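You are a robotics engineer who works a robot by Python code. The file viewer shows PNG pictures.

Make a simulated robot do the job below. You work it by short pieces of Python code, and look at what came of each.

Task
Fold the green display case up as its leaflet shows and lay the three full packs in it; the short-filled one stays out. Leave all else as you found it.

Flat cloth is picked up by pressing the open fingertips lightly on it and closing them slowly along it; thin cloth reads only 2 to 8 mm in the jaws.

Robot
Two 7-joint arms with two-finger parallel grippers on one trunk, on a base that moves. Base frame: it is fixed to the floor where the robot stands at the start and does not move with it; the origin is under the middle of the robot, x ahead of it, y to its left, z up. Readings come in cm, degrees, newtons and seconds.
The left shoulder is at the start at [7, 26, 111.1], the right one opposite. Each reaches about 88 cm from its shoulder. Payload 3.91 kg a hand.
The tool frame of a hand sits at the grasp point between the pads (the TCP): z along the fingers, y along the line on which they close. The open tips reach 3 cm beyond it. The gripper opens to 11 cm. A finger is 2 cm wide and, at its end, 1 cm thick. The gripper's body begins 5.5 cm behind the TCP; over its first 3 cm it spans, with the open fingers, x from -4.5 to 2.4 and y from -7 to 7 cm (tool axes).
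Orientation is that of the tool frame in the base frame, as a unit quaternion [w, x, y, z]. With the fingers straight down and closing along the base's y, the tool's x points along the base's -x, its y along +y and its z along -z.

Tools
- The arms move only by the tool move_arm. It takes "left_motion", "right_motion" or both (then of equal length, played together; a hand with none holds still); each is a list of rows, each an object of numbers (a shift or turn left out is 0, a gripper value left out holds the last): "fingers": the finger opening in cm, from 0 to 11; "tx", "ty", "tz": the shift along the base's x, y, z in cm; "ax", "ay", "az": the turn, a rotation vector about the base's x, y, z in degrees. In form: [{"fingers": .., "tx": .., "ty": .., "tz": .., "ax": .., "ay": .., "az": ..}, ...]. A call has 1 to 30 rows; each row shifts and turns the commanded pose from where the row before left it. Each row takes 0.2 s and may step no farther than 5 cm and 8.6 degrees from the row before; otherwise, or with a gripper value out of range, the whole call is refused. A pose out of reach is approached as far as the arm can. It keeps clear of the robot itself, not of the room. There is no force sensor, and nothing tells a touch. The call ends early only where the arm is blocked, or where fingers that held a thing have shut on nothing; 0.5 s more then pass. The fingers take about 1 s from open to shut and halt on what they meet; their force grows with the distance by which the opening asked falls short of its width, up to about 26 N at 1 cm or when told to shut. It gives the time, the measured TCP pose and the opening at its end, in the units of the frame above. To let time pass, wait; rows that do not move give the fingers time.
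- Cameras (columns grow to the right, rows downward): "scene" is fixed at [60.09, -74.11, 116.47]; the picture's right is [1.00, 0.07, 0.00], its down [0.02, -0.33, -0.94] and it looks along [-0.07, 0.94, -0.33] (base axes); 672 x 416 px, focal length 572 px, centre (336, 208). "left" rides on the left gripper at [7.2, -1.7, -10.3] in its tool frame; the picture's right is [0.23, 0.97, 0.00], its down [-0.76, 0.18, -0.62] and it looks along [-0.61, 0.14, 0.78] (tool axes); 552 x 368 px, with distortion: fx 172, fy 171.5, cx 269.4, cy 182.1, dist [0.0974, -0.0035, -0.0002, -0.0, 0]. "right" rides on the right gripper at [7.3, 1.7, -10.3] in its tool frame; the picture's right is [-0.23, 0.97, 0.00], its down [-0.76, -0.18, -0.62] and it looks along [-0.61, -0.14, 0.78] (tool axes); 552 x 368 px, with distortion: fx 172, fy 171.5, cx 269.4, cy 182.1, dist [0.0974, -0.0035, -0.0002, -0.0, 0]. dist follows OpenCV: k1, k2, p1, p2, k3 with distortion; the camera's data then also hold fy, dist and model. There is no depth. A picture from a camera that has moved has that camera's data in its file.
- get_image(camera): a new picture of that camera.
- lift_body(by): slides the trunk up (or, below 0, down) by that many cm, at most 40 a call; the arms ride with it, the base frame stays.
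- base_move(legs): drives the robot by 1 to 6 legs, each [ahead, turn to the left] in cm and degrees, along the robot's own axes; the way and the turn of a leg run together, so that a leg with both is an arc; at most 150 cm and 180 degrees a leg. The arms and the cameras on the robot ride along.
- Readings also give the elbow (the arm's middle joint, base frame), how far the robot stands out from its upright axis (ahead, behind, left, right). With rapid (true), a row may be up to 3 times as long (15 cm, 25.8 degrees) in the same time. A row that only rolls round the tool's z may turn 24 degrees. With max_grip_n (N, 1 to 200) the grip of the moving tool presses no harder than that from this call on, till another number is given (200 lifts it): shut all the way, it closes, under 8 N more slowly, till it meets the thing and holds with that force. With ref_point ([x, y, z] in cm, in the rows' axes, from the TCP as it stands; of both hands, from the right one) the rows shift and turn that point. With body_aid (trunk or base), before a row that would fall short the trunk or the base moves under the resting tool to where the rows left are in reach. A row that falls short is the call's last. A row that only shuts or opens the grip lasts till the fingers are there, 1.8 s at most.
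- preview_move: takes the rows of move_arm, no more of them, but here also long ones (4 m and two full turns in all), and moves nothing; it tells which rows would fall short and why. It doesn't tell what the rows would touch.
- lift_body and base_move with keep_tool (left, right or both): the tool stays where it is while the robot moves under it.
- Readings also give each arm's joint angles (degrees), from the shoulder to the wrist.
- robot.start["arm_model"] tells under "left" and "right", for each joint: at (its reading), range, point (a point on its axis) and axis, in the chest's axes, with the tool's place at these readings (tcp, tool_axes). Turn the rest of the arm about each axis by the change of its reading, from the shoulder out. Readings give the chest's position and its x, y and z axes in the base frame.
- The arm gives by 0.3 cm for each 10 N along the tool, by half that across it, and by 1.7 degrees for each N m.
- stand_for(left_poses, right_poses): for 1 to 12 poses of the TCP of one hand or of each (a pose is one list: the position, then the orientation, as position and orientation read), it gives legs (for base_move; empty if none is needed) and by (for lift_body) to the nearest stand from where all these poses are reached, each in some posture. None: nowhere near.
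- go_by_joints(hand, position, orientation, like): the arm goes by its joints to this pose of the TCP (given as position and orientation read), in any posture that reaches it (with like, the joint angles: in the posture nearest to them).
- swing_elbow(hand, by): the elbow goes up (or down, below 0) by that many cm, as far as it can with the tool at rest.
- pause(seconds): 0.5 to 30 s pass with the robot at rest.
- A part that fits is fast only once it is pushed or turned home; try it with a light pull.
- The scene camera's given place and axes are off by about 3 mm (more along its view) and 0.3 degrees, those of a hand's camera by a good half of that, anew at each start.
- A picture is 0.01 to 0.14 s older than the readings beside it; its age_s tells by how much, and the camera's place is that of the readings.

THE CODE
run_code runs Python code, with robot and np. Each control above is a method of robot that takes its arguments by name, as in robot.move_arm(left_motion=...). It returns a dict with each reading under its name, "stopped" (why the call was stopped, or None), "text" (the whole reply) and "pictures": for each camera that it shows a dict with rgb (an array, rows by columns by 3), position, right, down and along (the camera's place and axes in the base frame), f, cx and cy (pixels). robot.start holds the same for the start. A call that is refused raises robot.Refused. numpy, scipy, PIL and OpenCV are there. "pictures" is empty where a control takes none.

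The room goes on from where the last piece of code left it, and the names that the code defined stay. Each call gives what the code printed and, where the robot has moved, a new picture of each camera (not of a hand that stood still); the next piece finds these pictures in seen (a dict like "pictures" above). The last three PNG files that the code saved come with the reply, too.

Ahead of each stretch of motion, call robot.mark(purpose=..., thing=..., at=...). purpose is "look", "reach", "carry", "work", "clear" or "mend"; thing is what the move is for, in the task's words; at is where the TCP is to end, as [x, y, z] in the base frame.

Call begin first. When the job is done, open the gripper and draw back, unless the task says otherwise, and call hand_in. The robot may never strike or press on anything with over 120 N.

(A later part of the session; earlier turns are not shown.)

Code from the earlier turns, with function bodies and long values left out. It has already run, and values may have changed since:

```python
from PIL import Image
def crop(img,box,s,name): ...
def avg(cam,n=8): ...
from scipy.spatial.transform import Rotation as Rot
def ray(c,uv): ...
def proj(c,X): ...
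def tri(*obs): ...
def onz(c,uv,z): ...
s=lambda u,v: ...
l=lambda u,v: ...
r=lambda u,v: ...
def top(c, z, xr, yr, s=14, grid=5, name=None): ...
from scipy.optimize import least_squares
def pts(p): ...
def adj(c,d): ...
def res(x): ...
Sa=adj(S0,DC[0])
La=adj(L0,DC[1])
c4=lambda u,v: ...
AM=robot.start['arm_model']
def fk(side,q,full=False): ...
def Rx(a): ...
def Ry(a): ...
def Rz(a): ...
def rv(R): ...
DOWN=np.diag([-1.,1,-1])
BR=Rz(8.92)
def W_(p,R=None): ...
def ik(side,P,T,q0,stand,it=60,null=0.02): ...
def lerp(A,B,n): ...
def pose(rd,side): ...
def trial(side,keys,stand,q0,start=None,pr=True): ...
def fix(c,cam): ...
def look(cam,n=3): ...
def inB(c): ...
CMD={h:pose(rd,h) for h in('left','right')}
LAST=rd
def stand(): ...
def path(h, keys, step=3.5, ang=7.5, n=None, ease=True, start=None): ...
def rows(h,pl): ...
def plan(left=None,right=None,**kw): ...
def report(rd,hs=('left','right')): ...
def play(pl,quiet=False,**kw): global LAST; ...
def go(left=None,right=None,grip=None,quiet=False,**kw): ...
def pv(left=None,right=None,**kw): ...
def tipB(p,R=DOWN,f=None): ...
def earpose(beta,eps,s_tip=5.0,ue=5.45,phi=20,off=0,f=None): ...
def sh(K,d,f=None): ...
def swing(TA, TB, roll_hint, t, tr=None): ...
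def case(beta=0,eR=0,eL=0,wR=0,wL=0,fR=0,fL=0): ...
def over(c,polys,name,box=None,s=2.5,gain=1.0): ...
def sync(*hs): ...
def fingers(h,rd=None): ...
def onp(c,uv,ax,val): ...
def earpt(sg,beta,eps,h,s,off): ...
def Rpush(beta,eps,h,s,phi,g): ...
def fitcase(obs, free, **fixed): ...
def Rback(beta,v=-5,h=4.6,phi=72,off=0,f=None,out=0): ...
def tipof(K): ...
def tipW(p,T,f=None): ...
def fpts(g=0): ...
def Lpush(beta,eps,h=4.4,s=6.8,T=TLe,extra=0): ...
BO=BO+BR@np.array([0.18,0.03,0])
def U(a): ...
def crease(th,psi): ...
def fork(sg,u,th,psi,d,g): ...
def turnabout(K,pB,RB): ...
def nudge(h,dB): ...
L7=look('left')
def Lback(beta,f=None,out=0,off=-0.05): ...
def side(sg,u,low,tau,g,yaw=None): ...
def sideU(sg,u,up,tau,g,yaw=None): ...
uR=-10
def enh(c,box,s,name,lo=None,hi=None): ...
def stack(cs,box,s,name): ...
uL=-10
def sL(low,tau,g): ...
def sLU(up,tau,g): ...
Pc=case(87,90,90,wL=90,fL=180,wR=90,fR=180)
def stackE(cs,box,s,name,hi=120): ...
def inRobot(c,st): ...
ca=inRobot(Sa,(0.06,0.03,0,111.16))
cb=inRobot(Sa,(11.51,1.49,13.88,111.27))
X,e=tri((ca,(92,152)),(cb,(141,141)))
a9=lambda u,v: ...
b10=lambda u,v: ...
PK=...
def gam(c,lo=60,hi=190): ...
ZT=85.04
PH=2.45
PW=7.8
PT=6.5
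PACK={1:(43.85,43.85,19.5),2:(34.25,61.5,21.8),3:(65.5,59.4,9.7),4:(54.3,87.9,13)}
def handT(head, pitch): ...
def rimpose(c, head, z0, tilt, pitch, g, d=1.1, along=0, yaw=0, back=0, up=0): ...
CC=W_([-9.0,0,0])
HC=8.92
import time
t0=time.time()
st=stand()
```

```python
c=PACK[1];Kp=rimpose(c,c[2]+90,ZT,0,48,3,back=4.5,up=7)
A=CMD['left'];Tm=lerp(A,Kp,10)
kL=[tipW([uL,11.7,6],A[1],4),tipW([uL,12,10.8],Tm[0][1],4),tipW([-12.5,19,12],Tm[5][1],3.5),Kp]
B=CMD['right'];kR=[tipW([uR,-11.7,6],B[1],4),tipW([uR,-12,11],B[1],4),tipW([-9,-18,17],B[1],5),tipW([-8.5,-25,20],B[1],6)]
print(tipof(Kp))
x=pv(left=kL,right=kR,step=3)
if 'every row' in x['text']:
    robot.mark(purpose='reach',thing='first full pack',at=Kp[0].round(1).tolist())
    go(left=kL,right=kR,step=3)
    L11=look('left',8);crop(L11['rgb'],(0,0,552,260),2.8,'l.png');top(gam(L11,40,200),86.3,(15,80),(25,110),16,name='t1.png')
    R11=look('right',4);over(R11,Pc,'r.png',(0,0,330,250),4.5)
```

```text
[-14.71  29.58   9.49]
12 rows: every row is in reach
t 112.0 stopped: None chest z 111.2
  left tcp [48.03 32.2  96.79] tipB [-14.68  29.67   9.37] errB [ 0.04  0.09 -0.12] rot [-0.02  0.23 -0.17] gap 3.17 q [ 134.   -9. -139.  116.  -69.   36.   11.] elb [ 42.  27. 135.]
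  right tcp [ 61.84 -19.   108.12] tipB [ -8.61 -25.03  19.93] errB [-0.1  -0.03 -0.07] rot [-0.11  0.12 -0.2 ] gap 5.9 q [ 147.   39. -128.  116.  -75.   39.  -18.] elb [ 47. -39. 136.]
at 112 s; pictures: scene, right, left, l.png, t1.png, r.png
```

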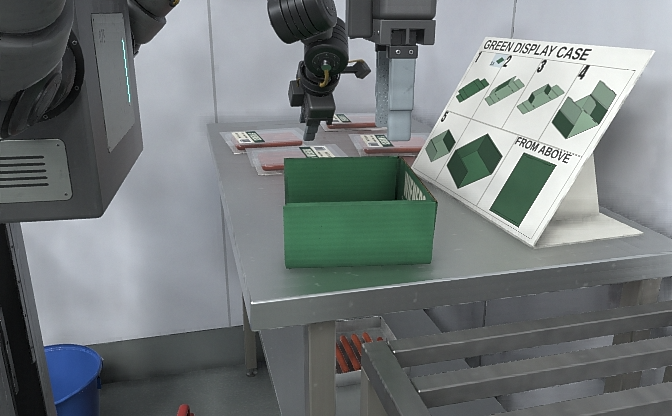

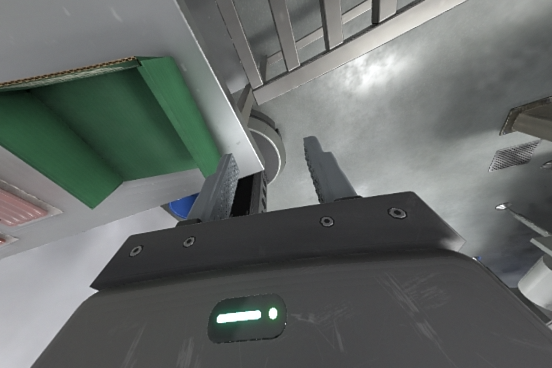

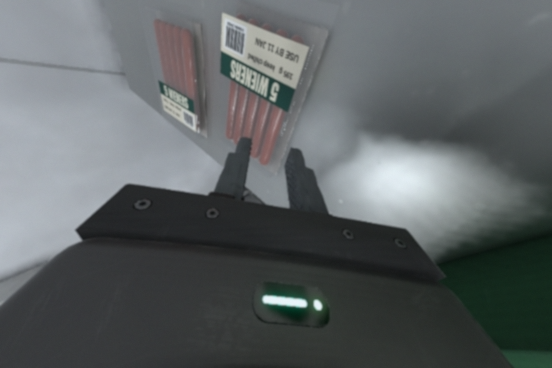

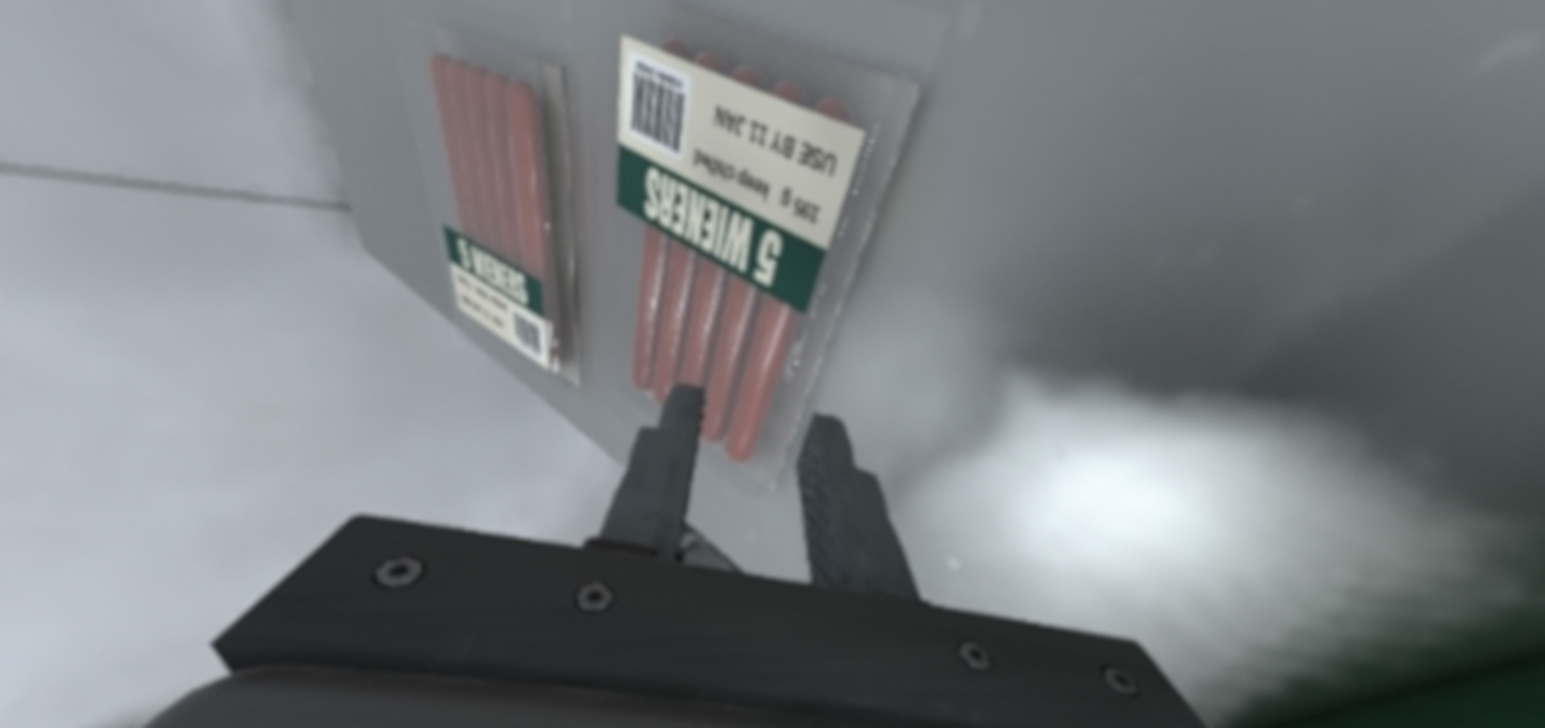

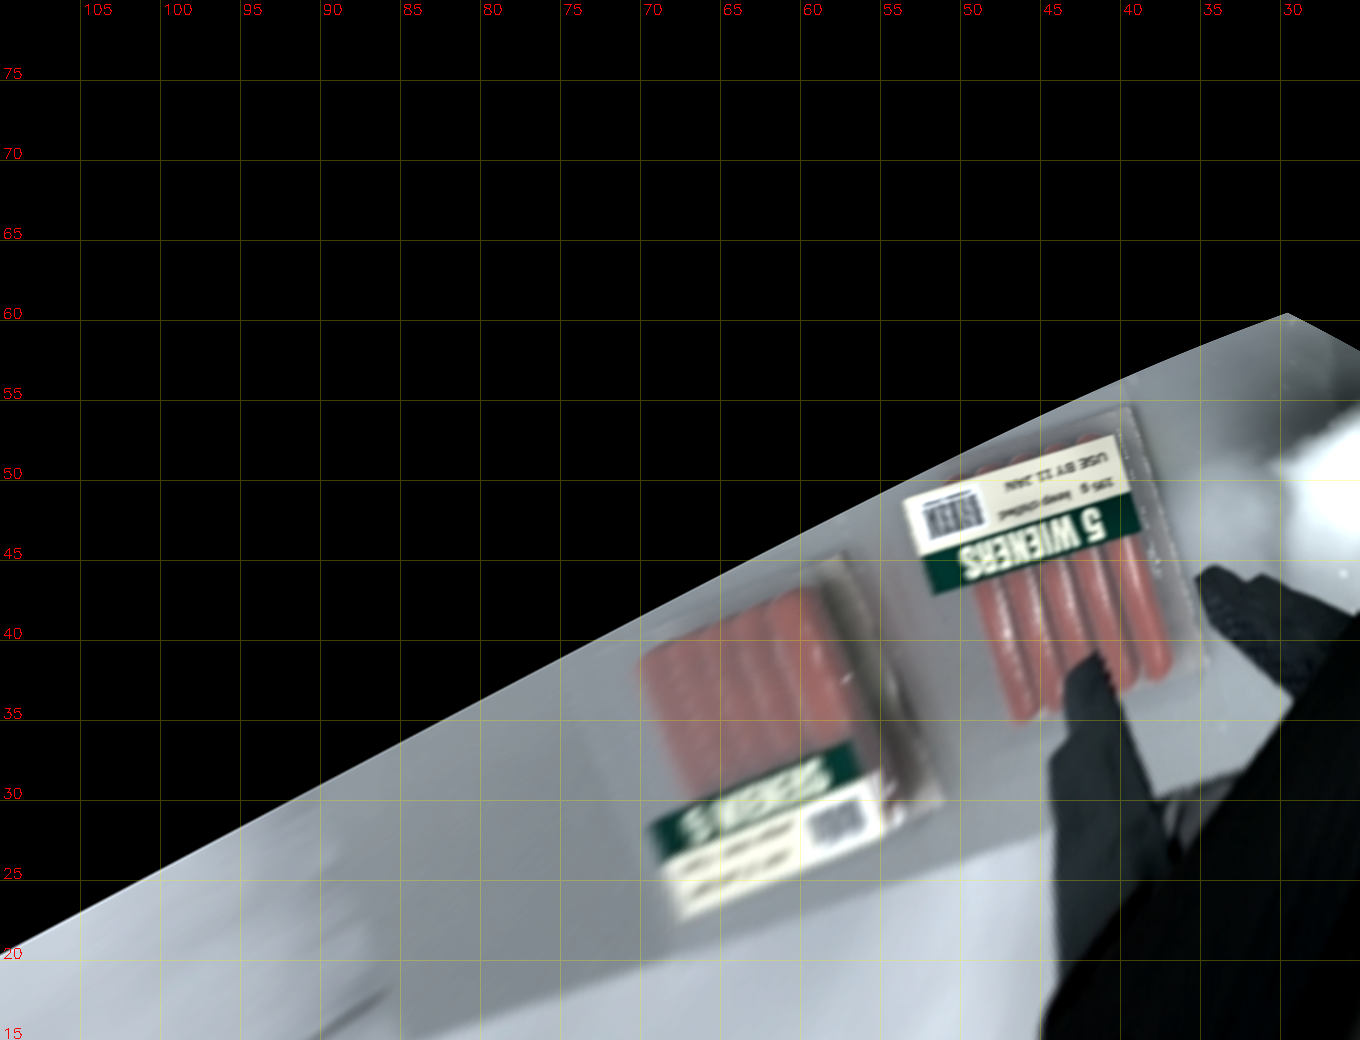

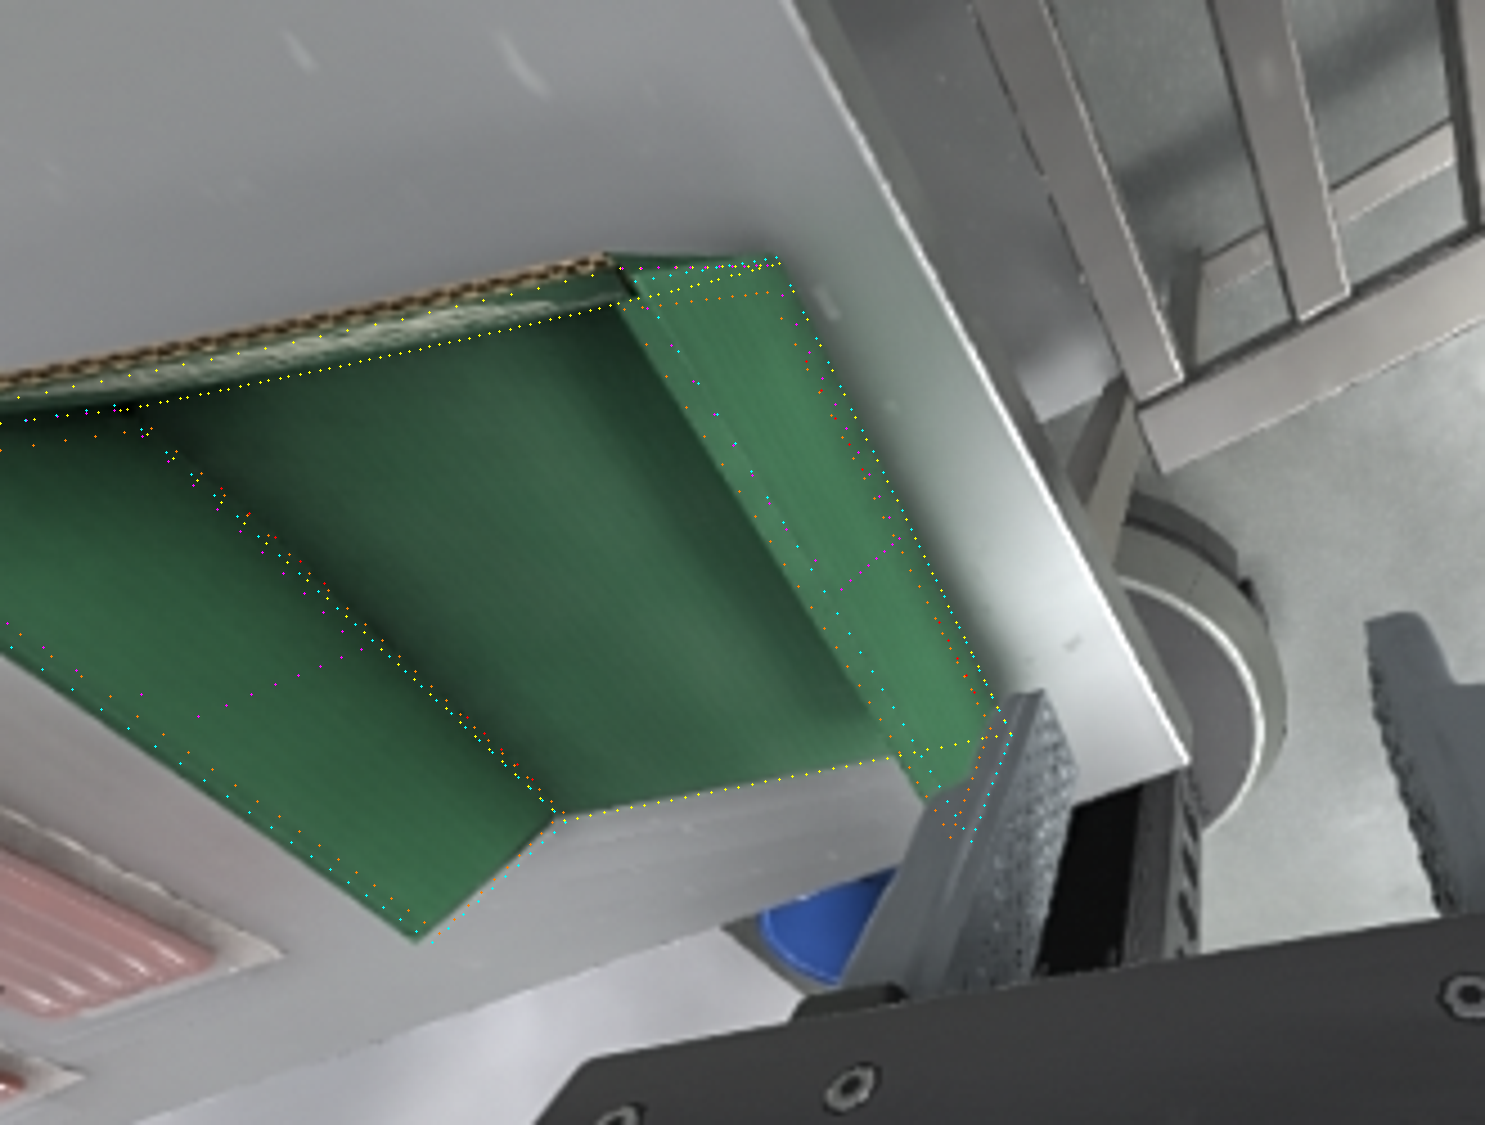

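```python
L11=look('left',20);S11=look('scene',20)
def stretch(c,box,s,name):
    g=c['rgb'][box[1]:box[3],box[0]:box[2]].astype(float);lo,hi=np.percentile(g,2),np.percentile(g,97)
    g=(np.clip((g-lo)/(hi-lo),0,1)*255).astype(np.uint8);Image.fromarray(g).resize((int(g.shape[1]*s),int(g.shape[0]*s)),Image.BICUBIC).save(name)
stretch(L11,(135,5,215,100),12,'a.png');stretch(S11,(310,108,400,160),15,'b.png')
def inP(c,pk):
    c=dict(c);C=Rz(pk[2]);c['position']=C.T@(c['position']-[pk[0],pk[1],ZT])
    for k in('right','down','along'):c[k]=C.T@c[k]
    return c
Image.fromarray(np.hstack([top(inP(gam(cc,80,170),PACK[1]),2.45,(-13,13),(-11,11),34,grid=2) for cc in(L11,La)])).save('t1.png')
l8=lambda u,v:(u/2.8,v/2.8)
for a,b in [((865,130),(766,331)),((623,36),(1046,296)),((617,203),(1117,135)),((807,313),(774,197))]:print(tri((inP(L11,PACK[1]),l8(*a)),(inP(La,PACK[1]),l(*b))))
```

```text
(array([ 7.61, -6.34,  1.99]), [0.32, 0.32])
(array([8.  , 7.51, 1.42]), [0.2, 0.2])
(array([1.82, 7.24, 1.65]), [0.05, 0.05])
(array([ 1.58, -6.21,  2.05]), [0.28, 0.28])
at 112 s; pictures: a.png, b.png, t1.png
```

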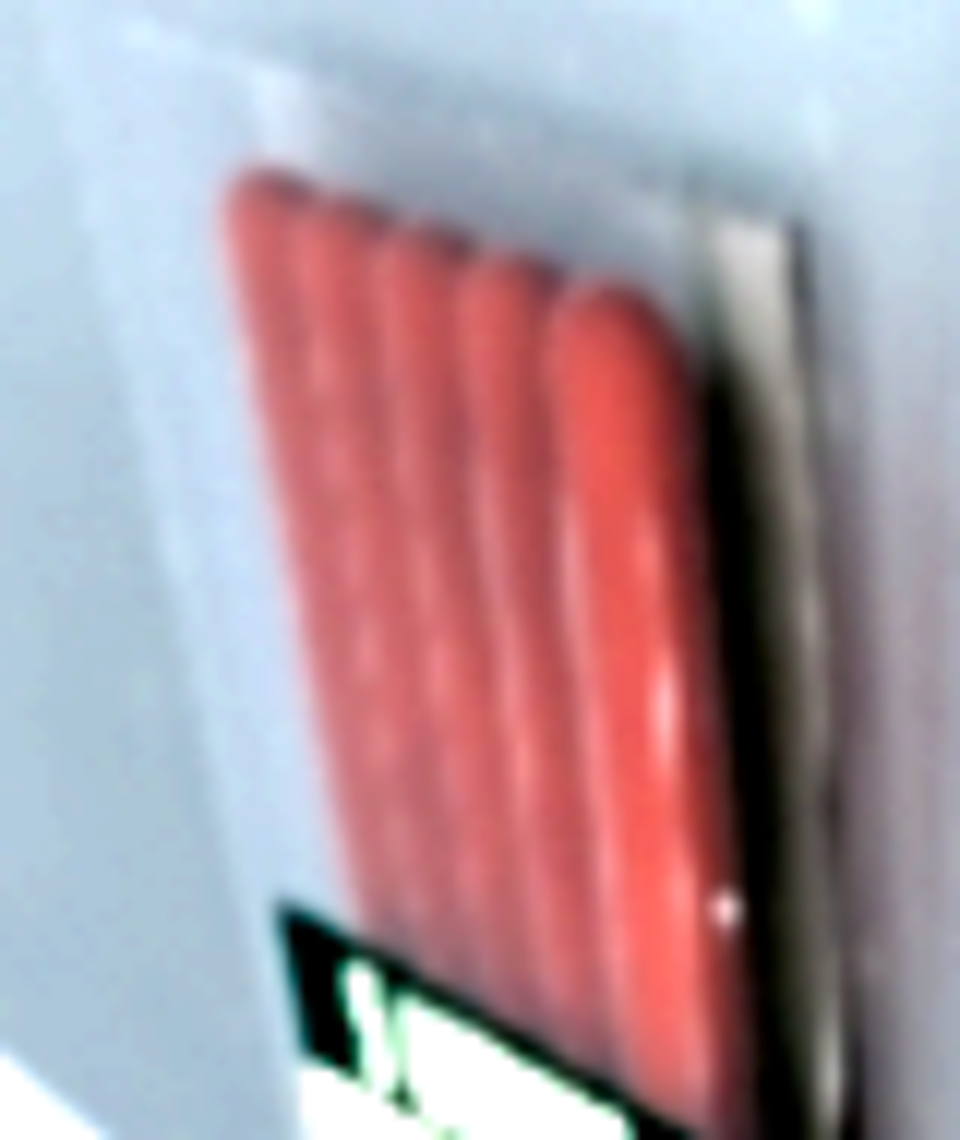

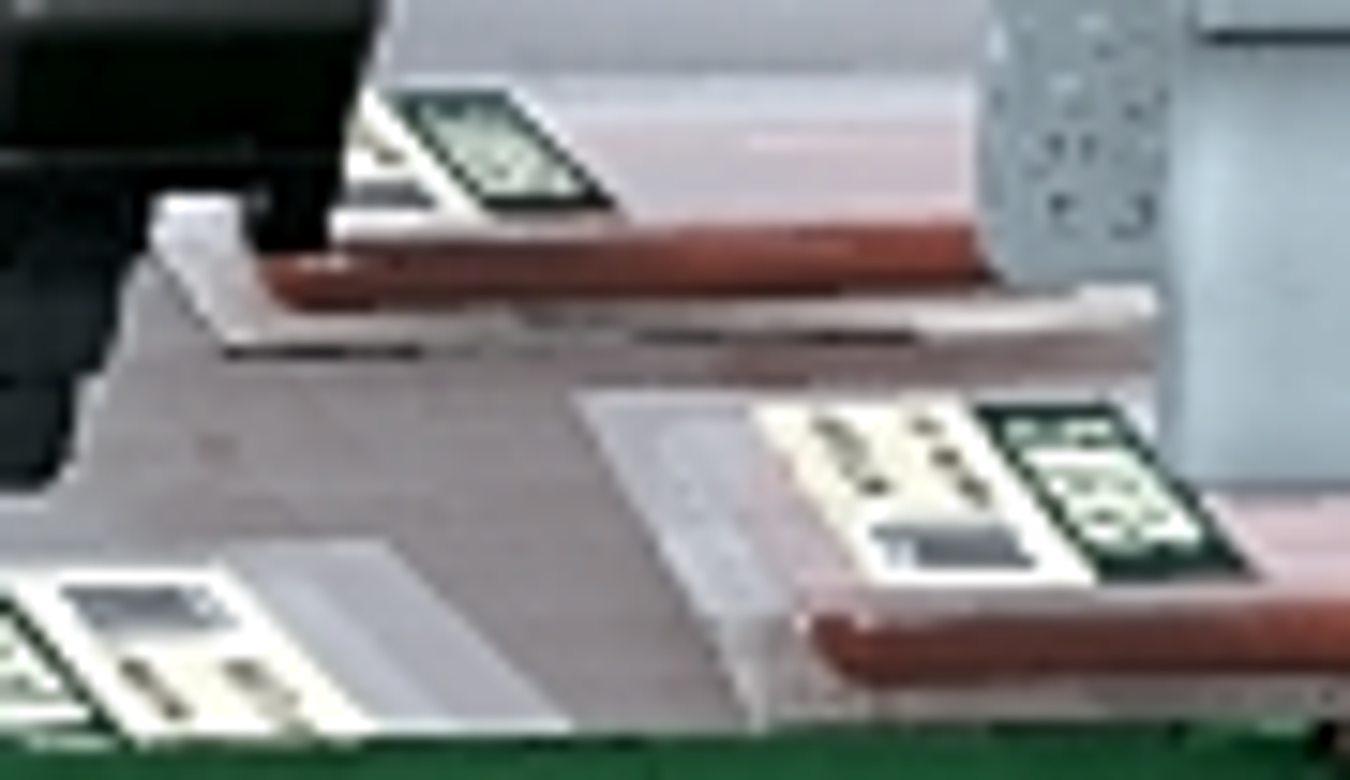

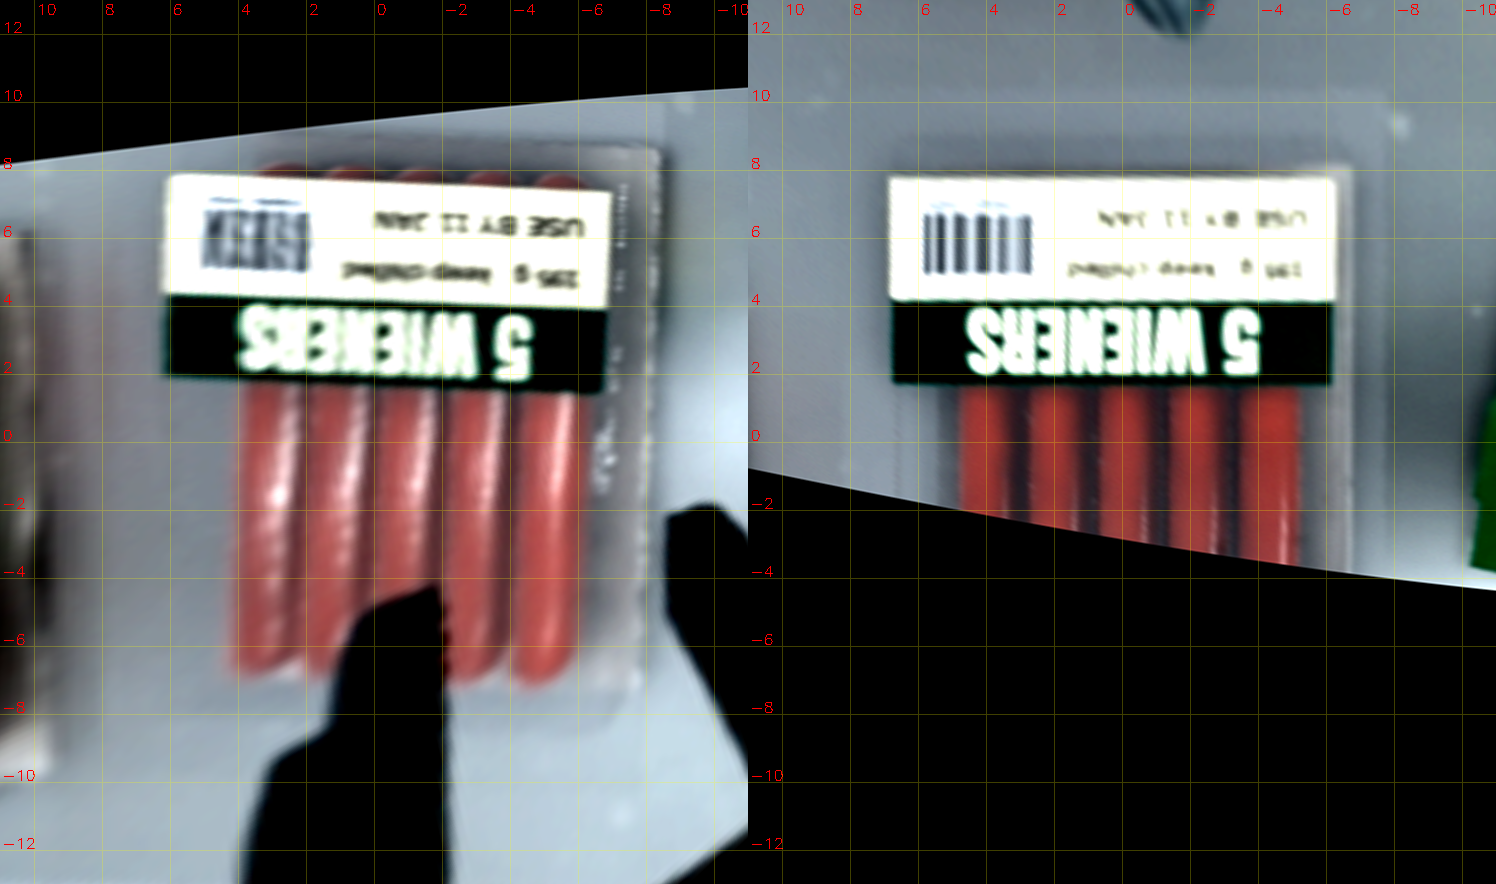

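```python
PW=8.0;PT=6.7
def upd(k,dx,dy,dth):
    c=PACK[k];d=Rz(c[2])@[dx,dy,0];PACK[k]=(c[0]+d[0],c[1]+d[1],c[2]+dth);print(k,PACK[k])
upd(1,-0.05,-0.22,-1.7)
def job(k,lev,pitch,yaw=0):
    c=PACK[k];z0=ZT+0.3+PH*lev
    Kp=rimpose(c,c[2]+90,ZT,0,pitch,2,yaw=yaw);Kl=rimpose(c,c[2]+90,ZT,pitch,pitch,0,up=1,yaw=yaw)
    Kq=rimpose(CC,HC,z0,0,pitch,2,yaw=yaw);Kr=rimpose(CC,HC,ZT+0.3,pitch,pitch,0,up=10,yaw=yaw)
    Km=rimpose((52,33),70,ZT+0.3,pitch,pitch,0,up=10,yaw=yaw)
    return [rimpose(c,c[2]+90,ZT,0,pitch,2,yaw=yaw,back=3,up=4),Kp,Kl,Km,Kr,Kq,rimpose(CC,HC,z0,0,pitch,2,yaw=yaw,back=2),rimpose(CC,HC,z0,0,pitch,2,yaw=yaw,back=2,up=9-PH*lev)]
st=stand()
for bk,turn in((0,0),(4,0),(7,0),(10,0),(5,-6),(8,-6)):
  for dz in(0,10):
    hd=np.radians(st[2]+turn/2);s2=(st[0]-bk*np.cos(hd),st[1]-bk*np.sin(hd),st[2]+turn,st[3]+dz);q=LAST['left_joint angles'];out=[]
    for lev,k in enumerate((1,2,3)):
        J=job(k,lev,45);q,w=trial('left',J[:4],s2,q,pr=False);q,w2=trial('left',J[4:],s2,q,pr=False);out.append((round(w,1),round(w2,1)))
    print(bk,turn,dz,np.array(out).tolist())
pv(left=job(1,0,45)[:6]);
stack([Sa,S11],(235,135,355,180),6,'a.png')
```

```text
1 (np.float64(43.87630543447682), np.float64(43.62592852899803), 17.8)
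0 0 0 [[0.0, 4.0], [5.3, 3.4], [1.0, 2.8]]
0 0 10 [[0.0, 5.2], [3.9, 5.1], [0.0, 4.9]]
4 0 0 [[0.0, 2.3], [5.2, 1.8], [1.7, 1.2]]
4 0 10 [[0.0, 3.3], [3.0, 3.3], [4.0, 3.1]]
7 0 0 [[0.0, 1.1], [4.8, 0.6], [8.8, 0.1]]
7 0 10 [[0.0, 2.0], [2.3, 1.9], [9.2, 1.7]]
10 0 0 [[0.0, 0.0], [4.2, 0.0], [35.3, 0.0]]
10 0 10 [[0.0, 0.7], [1.6, 0.6], [25.1, 0.5]]
5 -6 0 [[0.0, 1.5], [8.8, 1.0], [1.6, 0.3]]
5 -6 10 [[0.0, 2.8], [5.9, 2.6], [0.3, 2.4]]
8 -6 0 [[0.0, 0.3], [8.4, 0.0], [2.1, 0.0]]
8 -6 10 [[0.0, 1.4], [4.8, 1.3], [13.4, 1.0]]
28 rows: left hand would fall short: row 18, 24, 25, 26, 27, 28 (row 18: the arm would meet the robot's body; short by 0.6 cm and 1.0 degrees; the last pose is in reach with the trunk moved by 15.0 cm; with body_aid the robot looks for a place from which the rows are in reach)
at 112 s; pictures: scene, a.png
```

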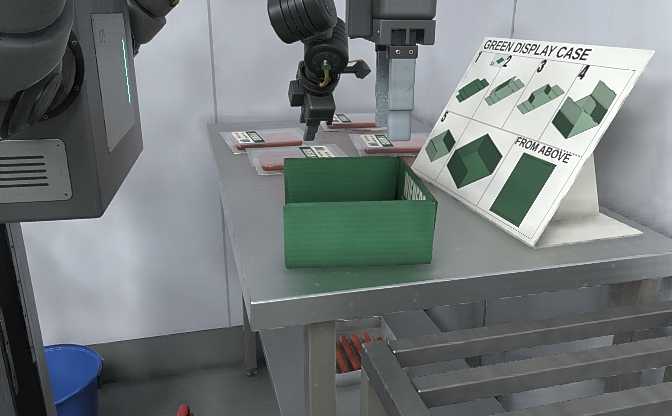

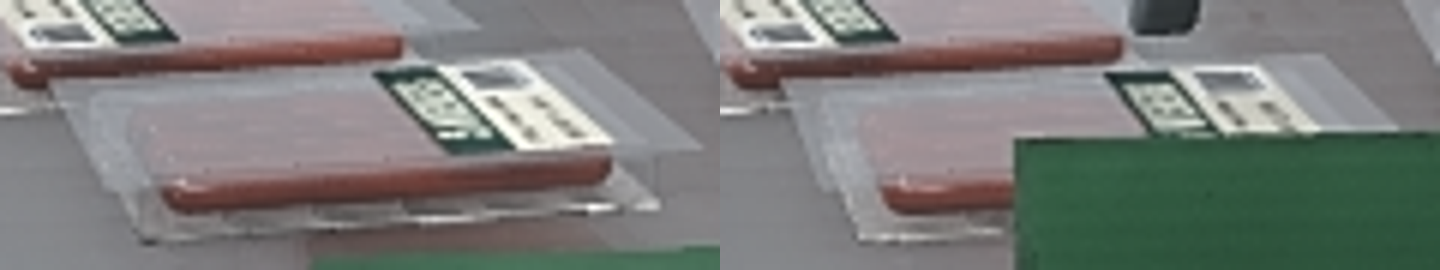

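```python
from scipy.optimize import minimize
RG=np.array(AM['left']['range'])
def clear(ps,st):
    C=Rz(st[2]);L=(ps-[st[0],st[1],st[3]])@C
    pts=np.vstack([np.linspace(L[2]*0.5+L[3]*0.5,L[3],3),np.linspace(L[3],L[4],5),L[5],L[6]])
    d=np.linalg.norm(np.maximum(np.abs(pts-[0,0,0])-[15,19,17],0),axis=1).min()-5.5
    return min(d,min(ps[3][2],ps[4][2])-100)
def best(h,K,st,q0,bal=0.0):
    C=Rz(st[2]);o=np.array([st[0],st[1],st[3]]);P=C.T@(K[0]-o);T=C.T@K[1]
    def f(q):
        p,R,ps,ax=fk(h,q,True);m=np.minimum(q-RG[:,0],RG[:,1]-q)
        return np.r_[(p-P)*3,60*Rot.from_matrix(T@R.T).as_rotvec(),0.03*np.maximum(15-m,0),0.2*max(4-clear(ps@C.T+o,st),0),0.002*(q-q0)]
    so=least_squares(f,np.clip(q0,RG[:,0]+.1,RG[:,1]-.1),bounds=(RG[:,0],RG[:,1]),max_nfev=40);q=so.x
    p,R,ps,ax=fk(h,q,True);return q,np.linalg.norm(so.fun[:6])/3,np.minimum(q-RG[:,0],RG[:,1]-q).min(),clear(ps@C.T+o,st),(ps@C.T+o)[3]
def mk(bk,turn,dz):
    hd=np.radians(st[2]+turn/2);return (st[0]-bk*np.cos(hd),st[1]-bk*np.sin(hd),st[2]+turn,st[3]+dz)
t0=time.time()
seeds=[np.array(LAST['left_joint angles']),np.array([40,10,-20,90,0,0,-90.]),np.array([70,20,-70,100,-50,0,-30.])]
for cfg in[(0,0,0),(0,0,15),(0,0,28),(8,0,0),(8,0,15)]:
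    s2=mk(*cfg);print(cfg)
    for nm,K in(('p1',job(1,0,45)[1]),('p2',job(2,0,45)[1]),('l2',job(2,0,45)[2]),('p3',job(3,0,45)[1]),('hi',job(1,0,45)[4]),('pl',job(1,0,45)[5])):
        r_=[best('left',K,s2,q) for q in seeds[:2]]
        print('  ',nm,' | '.join('%s e%.1f m%.0f c%.1f'%(np.round(a[0]).astype(int).tolist(),a[1],a[2],a[3]) for a in r_))
print(time.time()-t0)
```

```text
(0, 0, 0)
   p1 [120, -6, -140, 118, -74, 24, 16] e0.0 m7 c8.5 | [91, 35, -147, 144, 81, -115, -145] e15.9 m0 c-4.5
   p2 [121, 26, -147, 133, -84, 3, 9] e0.6 m0 c9.0 | [-57, 147, 34, 133, -84, 1, 4] e2.5 m0 c10.4
   l2 [141, 33, -147, 139, -84, 11, -2] e5.3 m0 c15.0 | [-37, 147, 23, 134, -84, 8, -10] e0.9 m0 c15.2
   p3 [104, 0, -147, 56, -84, 12, -48] e0.0 m0 c7.5 | [57, 19, -41, 71, -3, -115, -172] e4.6 m0 c-6.5
   hi [138, -13, -93, 118, -82, -1, -53] e0.0 m2 c2.3 | [138, -13, -93, 118, -83, -1, -53] e0.0 m1 c2.4
   pl [116, -23, -106, 128, -84, -22, -33] e3.2 m0 c3.0 | [103, -23, -147, 139, 79, -115, -172] e5.3 m0 c-2.1
(0, 0, 15)
   p1 [96, -7, -144, 104, -78, 10, 17] e0.0 m3 c8.7 | [19, 30, -48, 117, 1, -115, -141] e10.9 m0 c-5.3
   p2 [95, 24, -147, 117, -83, -12, 12] e0.0 m0 c8.1 | [0, 44, -22, 123, 2, -115, -154] e5.7 m0 c-1.8
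   l2 [114, 39, -147, 125, -84, -8, -2] e2.8 m0 c18.6 | [-66, 147, 27, 128, -84, -9, 4] e0.2 m0 c17.5
   p3 [80, -3, -136, 25, -83, -3, -59] e0.0 m1 c8.7 | [49, 15, -38, 60, -22, -109, -148] e0.0 m6 c3.9
   hi [121, -23, -107, 121, -84, -20, -39] e0.4 m0 c4.8 | [121, -23, -107, 121, -84, -20, -39] e0.4 m0 c4.8
   pl [88, -23, -123, 113, -84, -45, -42] e4.1 m0 c6.6 | [43, 2, -94, 116, -8, -111, -172] e0.1 m0 c-1.8
(0, 0, 28)
   p1 [75, -7, -144, 79, -82, -1, 7] e0.0 m2 c8.4 | [21, 20, -56, 91, 0, -115, -133] e4.0 m0 c2.2
   p2 [75, 23, -141, 93, -80, -21, 2] e0.0 m4 c8.0 | [7, 36, -33, 101, -6, -115, -140] e0.0 m0 c3.9
   l2 [90, 33, -146, 111, -84, -21, 3] e0.0 m0 c18.0 | [90, 33, -145, 111, -84, -21, 3] e0.0 m0 c18.0
   p3 [65, -6, -147, 13, -67, 3, -56] e2.8 m0 c8.6 | [54, 5, -55, 22, -20, -80, -137] e0.0 m20 c7.6
   hi [99, -23, -119, 113, -84, -38, -44] e1.9 m0 c8.4 | [22, -11, -49, 114, -60, -115, -172] e0.2 m0 c-0.2
   pl [62, -23, -131, 88, -84, -64, -54] e1.3 m0 c5.7 | [42, -1, -101, 95, -45, -94, -127] e0.0 m21 c4.2
(8, 0, 0)
   p1 [117, -7, -144, 99, -79, 25, -3] e0.0 m3 c7.8 | [33, 29, -42, 118, 2, -115, -157] e15.6 m0 c-16.0
   p2 [118, 24, -147, 113, -84, 5, -7] e0.5 m0 c8.7 | [118, 24, -147, 113, -84, 5, -7] e0.5 m0 c8.7
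   l2 [136, 35, -147, 117, -84, 7, -22] e4.6 m0 c16.1 | [-42, 147, 27, 116, -84, 7, -23] e2.2 m0 c15.6
   p3 [92, -6, -147, 16, -83, 12, -73] e2.7 m0 c7.5 | [78, 6, -37, 22, -48, -100, -133] e0.0 m15 c6.0
   hi [136, -10, -104, 106, -73, -4, -68] e0.0 m11 c3.5 | [136, -10, -103, 106, -74, -4, -68] e0.0 m10 c3.5
   pl [114, -23, -113, 116, -83, -26, -42] e0.0 m0 c6.9 | [24, -18, -38, 117, -71, -115, -172] e4.0 m0 c-20.0
(8, 0, 15)
   p1 [94, -7, -145, 83, -81, 12, -2] e0.0 m2 c8.3 | [30, 22, -48, 98, 0, -115, -146] e8.8 m0 c-3.9
   p2 [95, 22, -144, 98, -82, -8, -5] e0.0 m2 c8.5 | [16, 39, -27, 108, 1, -115, -158] e4.9 m0 c-2.4
   l2 [112, 32, -147, 109, -84, -6, -13] e0.8 m0 c17.4 | [112, 32, -147, 109, -84, -6, -13] e0.8 m0 c17.4
   p3 [78, -5, -147, 13, -71, 7, -64] e4.2 m0 c9.2 | [67, 0, -48, 11, -1, -81, -165] e0.6 m7 c5.3
   hi [121, -18, -115, 109, -72, -22, -57] e0.0 m5 c6.6 | [120, -18, -115, 109, -72, -22, -57] e0.0 m5 c6.7
   pl [88, -23, -125, 102, -84, -46, -49] e0.5 m0 c8.6 | [38, 3, -75, 107, -27, -101, -172] e0.1 m0 c-3.1
2.7340524196624756
at 112 s; pictures: none, as the robot has not moved
```

```python
def score(K,s2):
    a=best('left',K,s2,seeds[0]);return int(round(min(a[2],a[3]*3) if a[1]<0.05 else -a[1]*5))
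def lifted(k,p,yaw,dh=-15):
    c=PACK[k];K=rimpose(c,c[2]+90,ZT,p,p,0,yaw=yaw,up=0.5);return (K[0],Rz(dh)@K[1],0)
t0=time.time()
for yaw in(0,-15):
  for cfg in[(0,0,0),(0,0,10),(0,0,18),(5,0,0),(5,0,10),(5,0,18),(9,0,10),(3,-8,10),(7,-8,10),(7,-8,18)]:
    s2=mk(*cfg);o=[]
    for k in(1,2,3):
        c=PACK[k];o.append([min(score(rimpose(c,c[2]+90,ZT,0,p,2,yaw=yaw),s2),score(lifted(k,p,yaw),s2)) for p in(35,45,55)])
    o.append([score(rimpose(CC,HC,ZT+0.3,0,p,2,yaw=yaw,back=1.5),s2) for p in(45,52,58)])
    o.append([score(rimpose(CC,HC,ZT+0.3,p,p,2,yaw=yaw,up=10),s2) for p in(45,52,58)])
    print(yaw,cfg,o)
print(time.time()-t0)
```

```text
0 (0, 0, 0) [[4, 7, 9], [-25, -23, -28], [-11, 0, 3], [-19, -10, -2], [2, 6, 9]]
0 (0, 0, 10) [[1, 5, 8], [-30, -21, -15], [-6, 0, 6], [-25, -15, -8], [3, 8, 11]]
0 (0, 0, 18) [[-4, 2, 6], [-26, -14, -2], [-7, -1, 9], [-22, -14, -6], [-3, 3, 8]]
0 (5, 0, 0) [[0, 4, 7], [-26, -20, -18], [-13, -6, -3], [-9, 0, 2], [8, 10, 11]]
0 (5, 0, 10) [[-3, 3, 7], [-24, -12, -3], [-13, -9, -5], [-13, -4, 0], [6, 10, 12]]
0 (5, 0, 18) [[-8, 2, 7], [-19, -5, 1], [-1, -15, -11], [-11, -3, 0], [2, 7, 11]]
0 (9, 0, 10) [[-8, 2, 7], [-19, -6, 0], [-24, -20, -17], [-4, 0, 4], [9, 12, 13]]
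0 (3, -8, 10) [[0, 3, 5], [-44, -39, -38], [-5, 0, 6], [-17, -7, 0], [8, 14, 12]]
0 (7, -8, 10) [[-4, 2, 5], [-37, -30, -26], [-8, -4, 0], [-8, 0, 4], [11, 14, 12]]
0 (7, -8, 18) [[-6, 1, 5], [-25, -13, -4], [-16, -10, -6], [-7, 0, 5], [7, 13, 14]]
-15 (0, 0, 0) [[1, -2, -3], [-33, -26, -27], [0, 5, 10], [-9, 0, 6], [12, 12, 13]]
-15 (0, 0, 10) [[0, 1, -3], [-37, -25, -16], [1, 7, 13], [-13, -3, 3], [13, 12, 12]]
-15 (0, 0, 18) [[-11, -1, 1], [-33, -18, -3], [4, 10, 15], [-8, 0, 7], [7, 14, 15]]
-15 (5, 0, 0) [[2, 5, 9], [-27, -17, -13], [0, 6, 11], [0, 9, 14], [12, 12, 12]]
-15 (5, 0, 10) [[-3, 2, 7], [-28, -14, -2], [4, 9, 15], [0, 7, 13], [15, 13, 16]]
-15 (5, 0, 18) [[-10, 0, 5], [-24, -9, 2], [14, 14, 15], [5, 14, 14], [14, 15, 16]]
-15 (9, 0, 10) [[-5, 2, 7], [-20, -6, 1], [14, 13, 14], [9, 14, 14], [15, 14, 18]]
-15 (3, -8, 10) [[-4, -1, -6], [-48, -40, -38], [0, 6, 12], [-9, 0, 9], [12, 15, 17]]
-15 (7, -8, 10) [[-6, 0, 4], [-39, -29, -24], [3, 9, 14], [0, 10, 15], [16, 16, 20]]
-15 (7, -8, 18) [[-14, -2, 2], [-28, -15, -2], [10, 14, 15], [4, 14, 15], [15, 18, 15]]
18.40691375732422
at 112 s; pictures: none, as the robot has not moved
```

```python
for yaw in(0,-12):
  for cfg in[(6,0,12),(6,0,18),(9,0,12),(9,0,18),(12,0,15),(9,5,12),(9,5,18),(12,5,15),(12,10,15)]:
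    s2=mk(*cfg);o=[]
    for k in(1,2,3):
        c=PACK[k];o.append([(score(rimpose(c,c[2]+90,ZT,0,p,2,yaw=yaw),s2),score(rimpose(c,c[2]+90,ZT,p,p,0,yaw=yaw,back=9 if k==2 else 3),s2)) for p in(45,53)])
    o.append([score(rimpose(CC,HC,ZT+0.3,0,p,2,yaw=yaw,back=1.5),s2) for p in(48,55)])
    o.append([score(rimpose(CC,HC,ZT+0.3,p,p,2,yaw=yaw,up=10),s2) for p in(50,)])
    print(yaw,cfg,o)
```

```text
0 (6, 0, 12) [[(3, 3), (7, 7)], [(1, 0), (4, 3)], [(-13, -8), (-10, -6)], [-7, 0], [9]]
0 (6, 0, 18) [[(3, 3), (7, 6)], [(2, 1), (6, 4)], [(-18, -11), (-15, -8)], [-5, 0], [7]]
0 (9, 0, 12) [[(2, 2), (6, 6)], [(1, 0), (4, 3)], [(-22, -17), (-19, -15)], [-1, 2], [11]]
0 (9, 0, 18) [[(2, 2), (7, 6)], [(2, 1), (6, 4)], [(-10, -19), (-24, -17)], [0, 4], [9]]
0 (12, 0, 15) [[(1, 1), (6, 5)], [(2, 1), (6, 4)], [(-33, -27), (-30, -25)], [2, 6], [11]]
0 (9, 5, 12) [[(1, 2), (6, 6)], [(2, 1), (5, 4)], [(-29, -24), (-26, -22)], [-2, 0], [7]]
0 (9, 5, 18) [[(0, 2), (6, 6)], [(3, 2), (7, 5)], [(-34, -26), (-31, -24)], [0, 2], [6]]
0 (12, 5, 15) [[(0, 1), (5, 5)], [(2, 2), (6, 5)], [(-40, -34), (-37, -32)], [2, 5], [8]]
0 (12, 10, 15) [[(-2, 0), (3, 5)], [(2, 2), (7, 5)], [(-47, -41), (-45, -39)], [1, 3], [4]]
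-12 (6, 0, 12) [[(2, 4), (6, 7)], [(-2, 0), (3, 2)], [(10, 6), (14, 10)], [2, 10], [15]]
-12 (6, 0, 18) [[(2, 2), (6, 6)], [(0, 0), (4, 2)], [(14, 9), (14, 13)], [7, 13], [14]]
-12 (9, 0, 12) [[(2, 3), (6, 7)], [(1, 0), (4, 3)], [(14, 8), (14, 10)], [9, 14], [15]]
-12 (9, 0, 18) [[(2, 2), (6, 6)], [(2, 0), (6, 4)], [(14, -2), (-7, 8)], [14, 14], [14]]
-12 (12, 0, 15) [[(3, 3), (7, 6)], [(2, 1), (6, 4)], [(-2, -10), (-14, -8)], [14, 14], [15]]
-12 (9, 5, 12) [[(3, 4), (7, 8)], [(2, 1), (6, 5)], [(-12, -6), (-9, -5)], [10, 13], [14]]
-12 (9, 5, 18) [[(2, 3), (7, 7)], [(3, 2), (7, 5)], [(-18, 14), (-14, -7)], [13, 14], [14]]
-12 (12, 5, 15) [[(2, 3), (7, 7)], [(3, 2), (7, 6)], [(-24, -17), (-21, -1)], [14, 14], [14]]
-12 (12, 10, 15) [[(0, 3), (7, 8)], [(4, 4), (9, 7)], [(-19, -10), (-17, -22)], [13, 13], [13]]
at 112 s; pictures: none, as the robot has not moved
```

```python
robot.mark(purpose='reach',thing='first full pack',at=CMD['left'][0].round(1).tolist())
rd=robot.base_move(legs=[[-7.5,0]],keep_tool='left');print(rd['stopped'])
rd=robot.lift_body(by=16,keep_tool='left');LAST=rd
for h in CMD:CMD[h]=pose(rd,h)
report(rd);print(stand())
L12=look('left',10)
top(inP(gam(L12,80,170),PACK[1]),2.45,(-13,13),(-11,11),34,grid=2,name='t1.png')
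for yaw in(0,-12):
    for p in(50,55):
        print(yaw,p);pv(left=job(1,0,p,yaw)[:7])
```

```text
None
t 117.2 stopped: None chest z 127.12
  left tcp [47.94 32.23 96.73] tipB [-14.76  29.71   9.31] errB [0. 0. 0.] rot [0. 0. 0.] gap 3.17 q [ 106.  -12. -147.   89.  -74.   24.    1.] elb [ 42.  26. 135.]
  right tcp [ 54.59 -20.82 124.14] tipB [-16.06 -25.71  35.95] errB [0. 0. 0.] rot [0. 0. 0.] gap 5.9 q [ 147.   39. -128.  116.  -75.   39.  -18.] elb [ 40. -41. 152.]
(4.19, -0.41, np.float64(13.875043058349268), 127.12)
0 50
29 rows: every row is in reach
0 55
30 rows: every row is in reach
-12 50
30 rows: every row is in reach
-12 55
31 rows: every row is in reach
at 117 s; pictures: scene, right, t1.png
```

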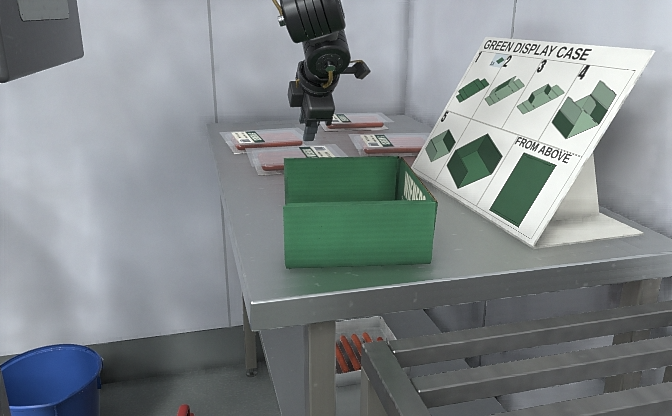

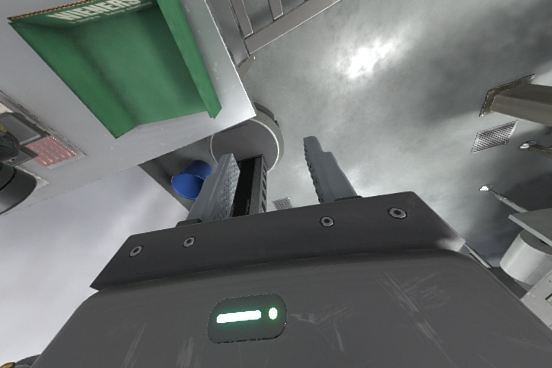

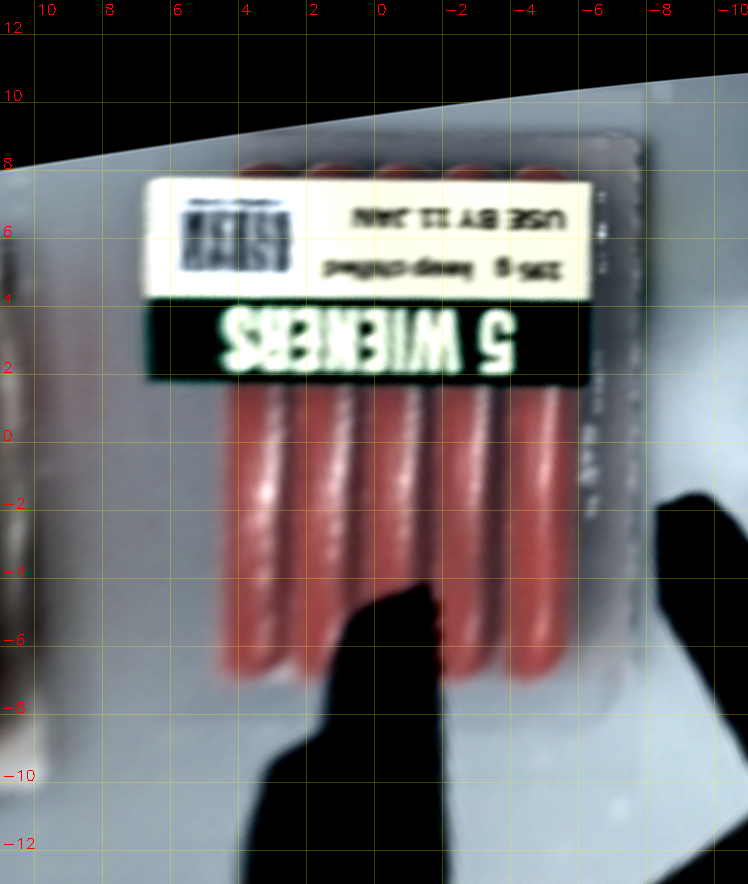

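```python
upd(1,0.05,0.1,-0.3)
def rp(k,tilt,p,g,**kw):
    c=PACK[k];return rimpose(c,c[2]+90,ZT,tilt,p,g,**kw)
def packpoly(c,head,z0,tilt=0,back=0,up=0):
    C=Rz(head);Q=Ry(tilt);o=np.array([PT,0,0]);out={}
    for nm,P in(('fl',[[PW,10.28,PH],[PW,-10.28,PH],[-PW,-10.28,PH],[-PW,10.28,PH]]),('wb',[[PT,9,0],[PT,-9,0],[-PT,-9,0],[-PT,9,0]])):
        X=((np.array(P)-o)@Q.T+o+[-back,0,up])@C.T+[c[0],c[1],z0];out[nm]=(X-BO)@BR
    return out
p=48
ks=[rp(1,0,p,3,d=1.3,back=2.2,up=2),rp(1,0,p,3,d=1.3,back=1.7,up=-0.25),rp(1,0,p,3,d=1.3,back=0,up=-0.3)]
robot.mark(purpose='reach',thing='first full pack',at=ks[-1][0].round(1).tolist())
go(left=ks,step=1.5)
L12=look('left',8);over(gam(L12,50,180),packpoly(PACK[1],PACK[1][2]+90,ZT),'l.png',(150,0,390,220),5)
top(inP(gam(L12,60,170),PACK[1]),2.45,(-6,13),(-11,11),44,grid=2,name='t1.png');
```

```text
1 (np.float64(43.893342373617614), np.float64(43.7364262335204), 17.5)
t 119.5 stopped: None chest z 127.08
  left tcp [46.41 35.97 89.51] tipB [-15.62  33.65   2.09] errB [ 0.09 -0.13  0.05] rot [-0.03 -0.05 -0.03] gap 3.17 q [  96.   -6. -147.   87.  -75.   12.    1.] elb [ 42.  30. 128.]
at 120 s; pictures: scene, left, l.png, t1.png
```

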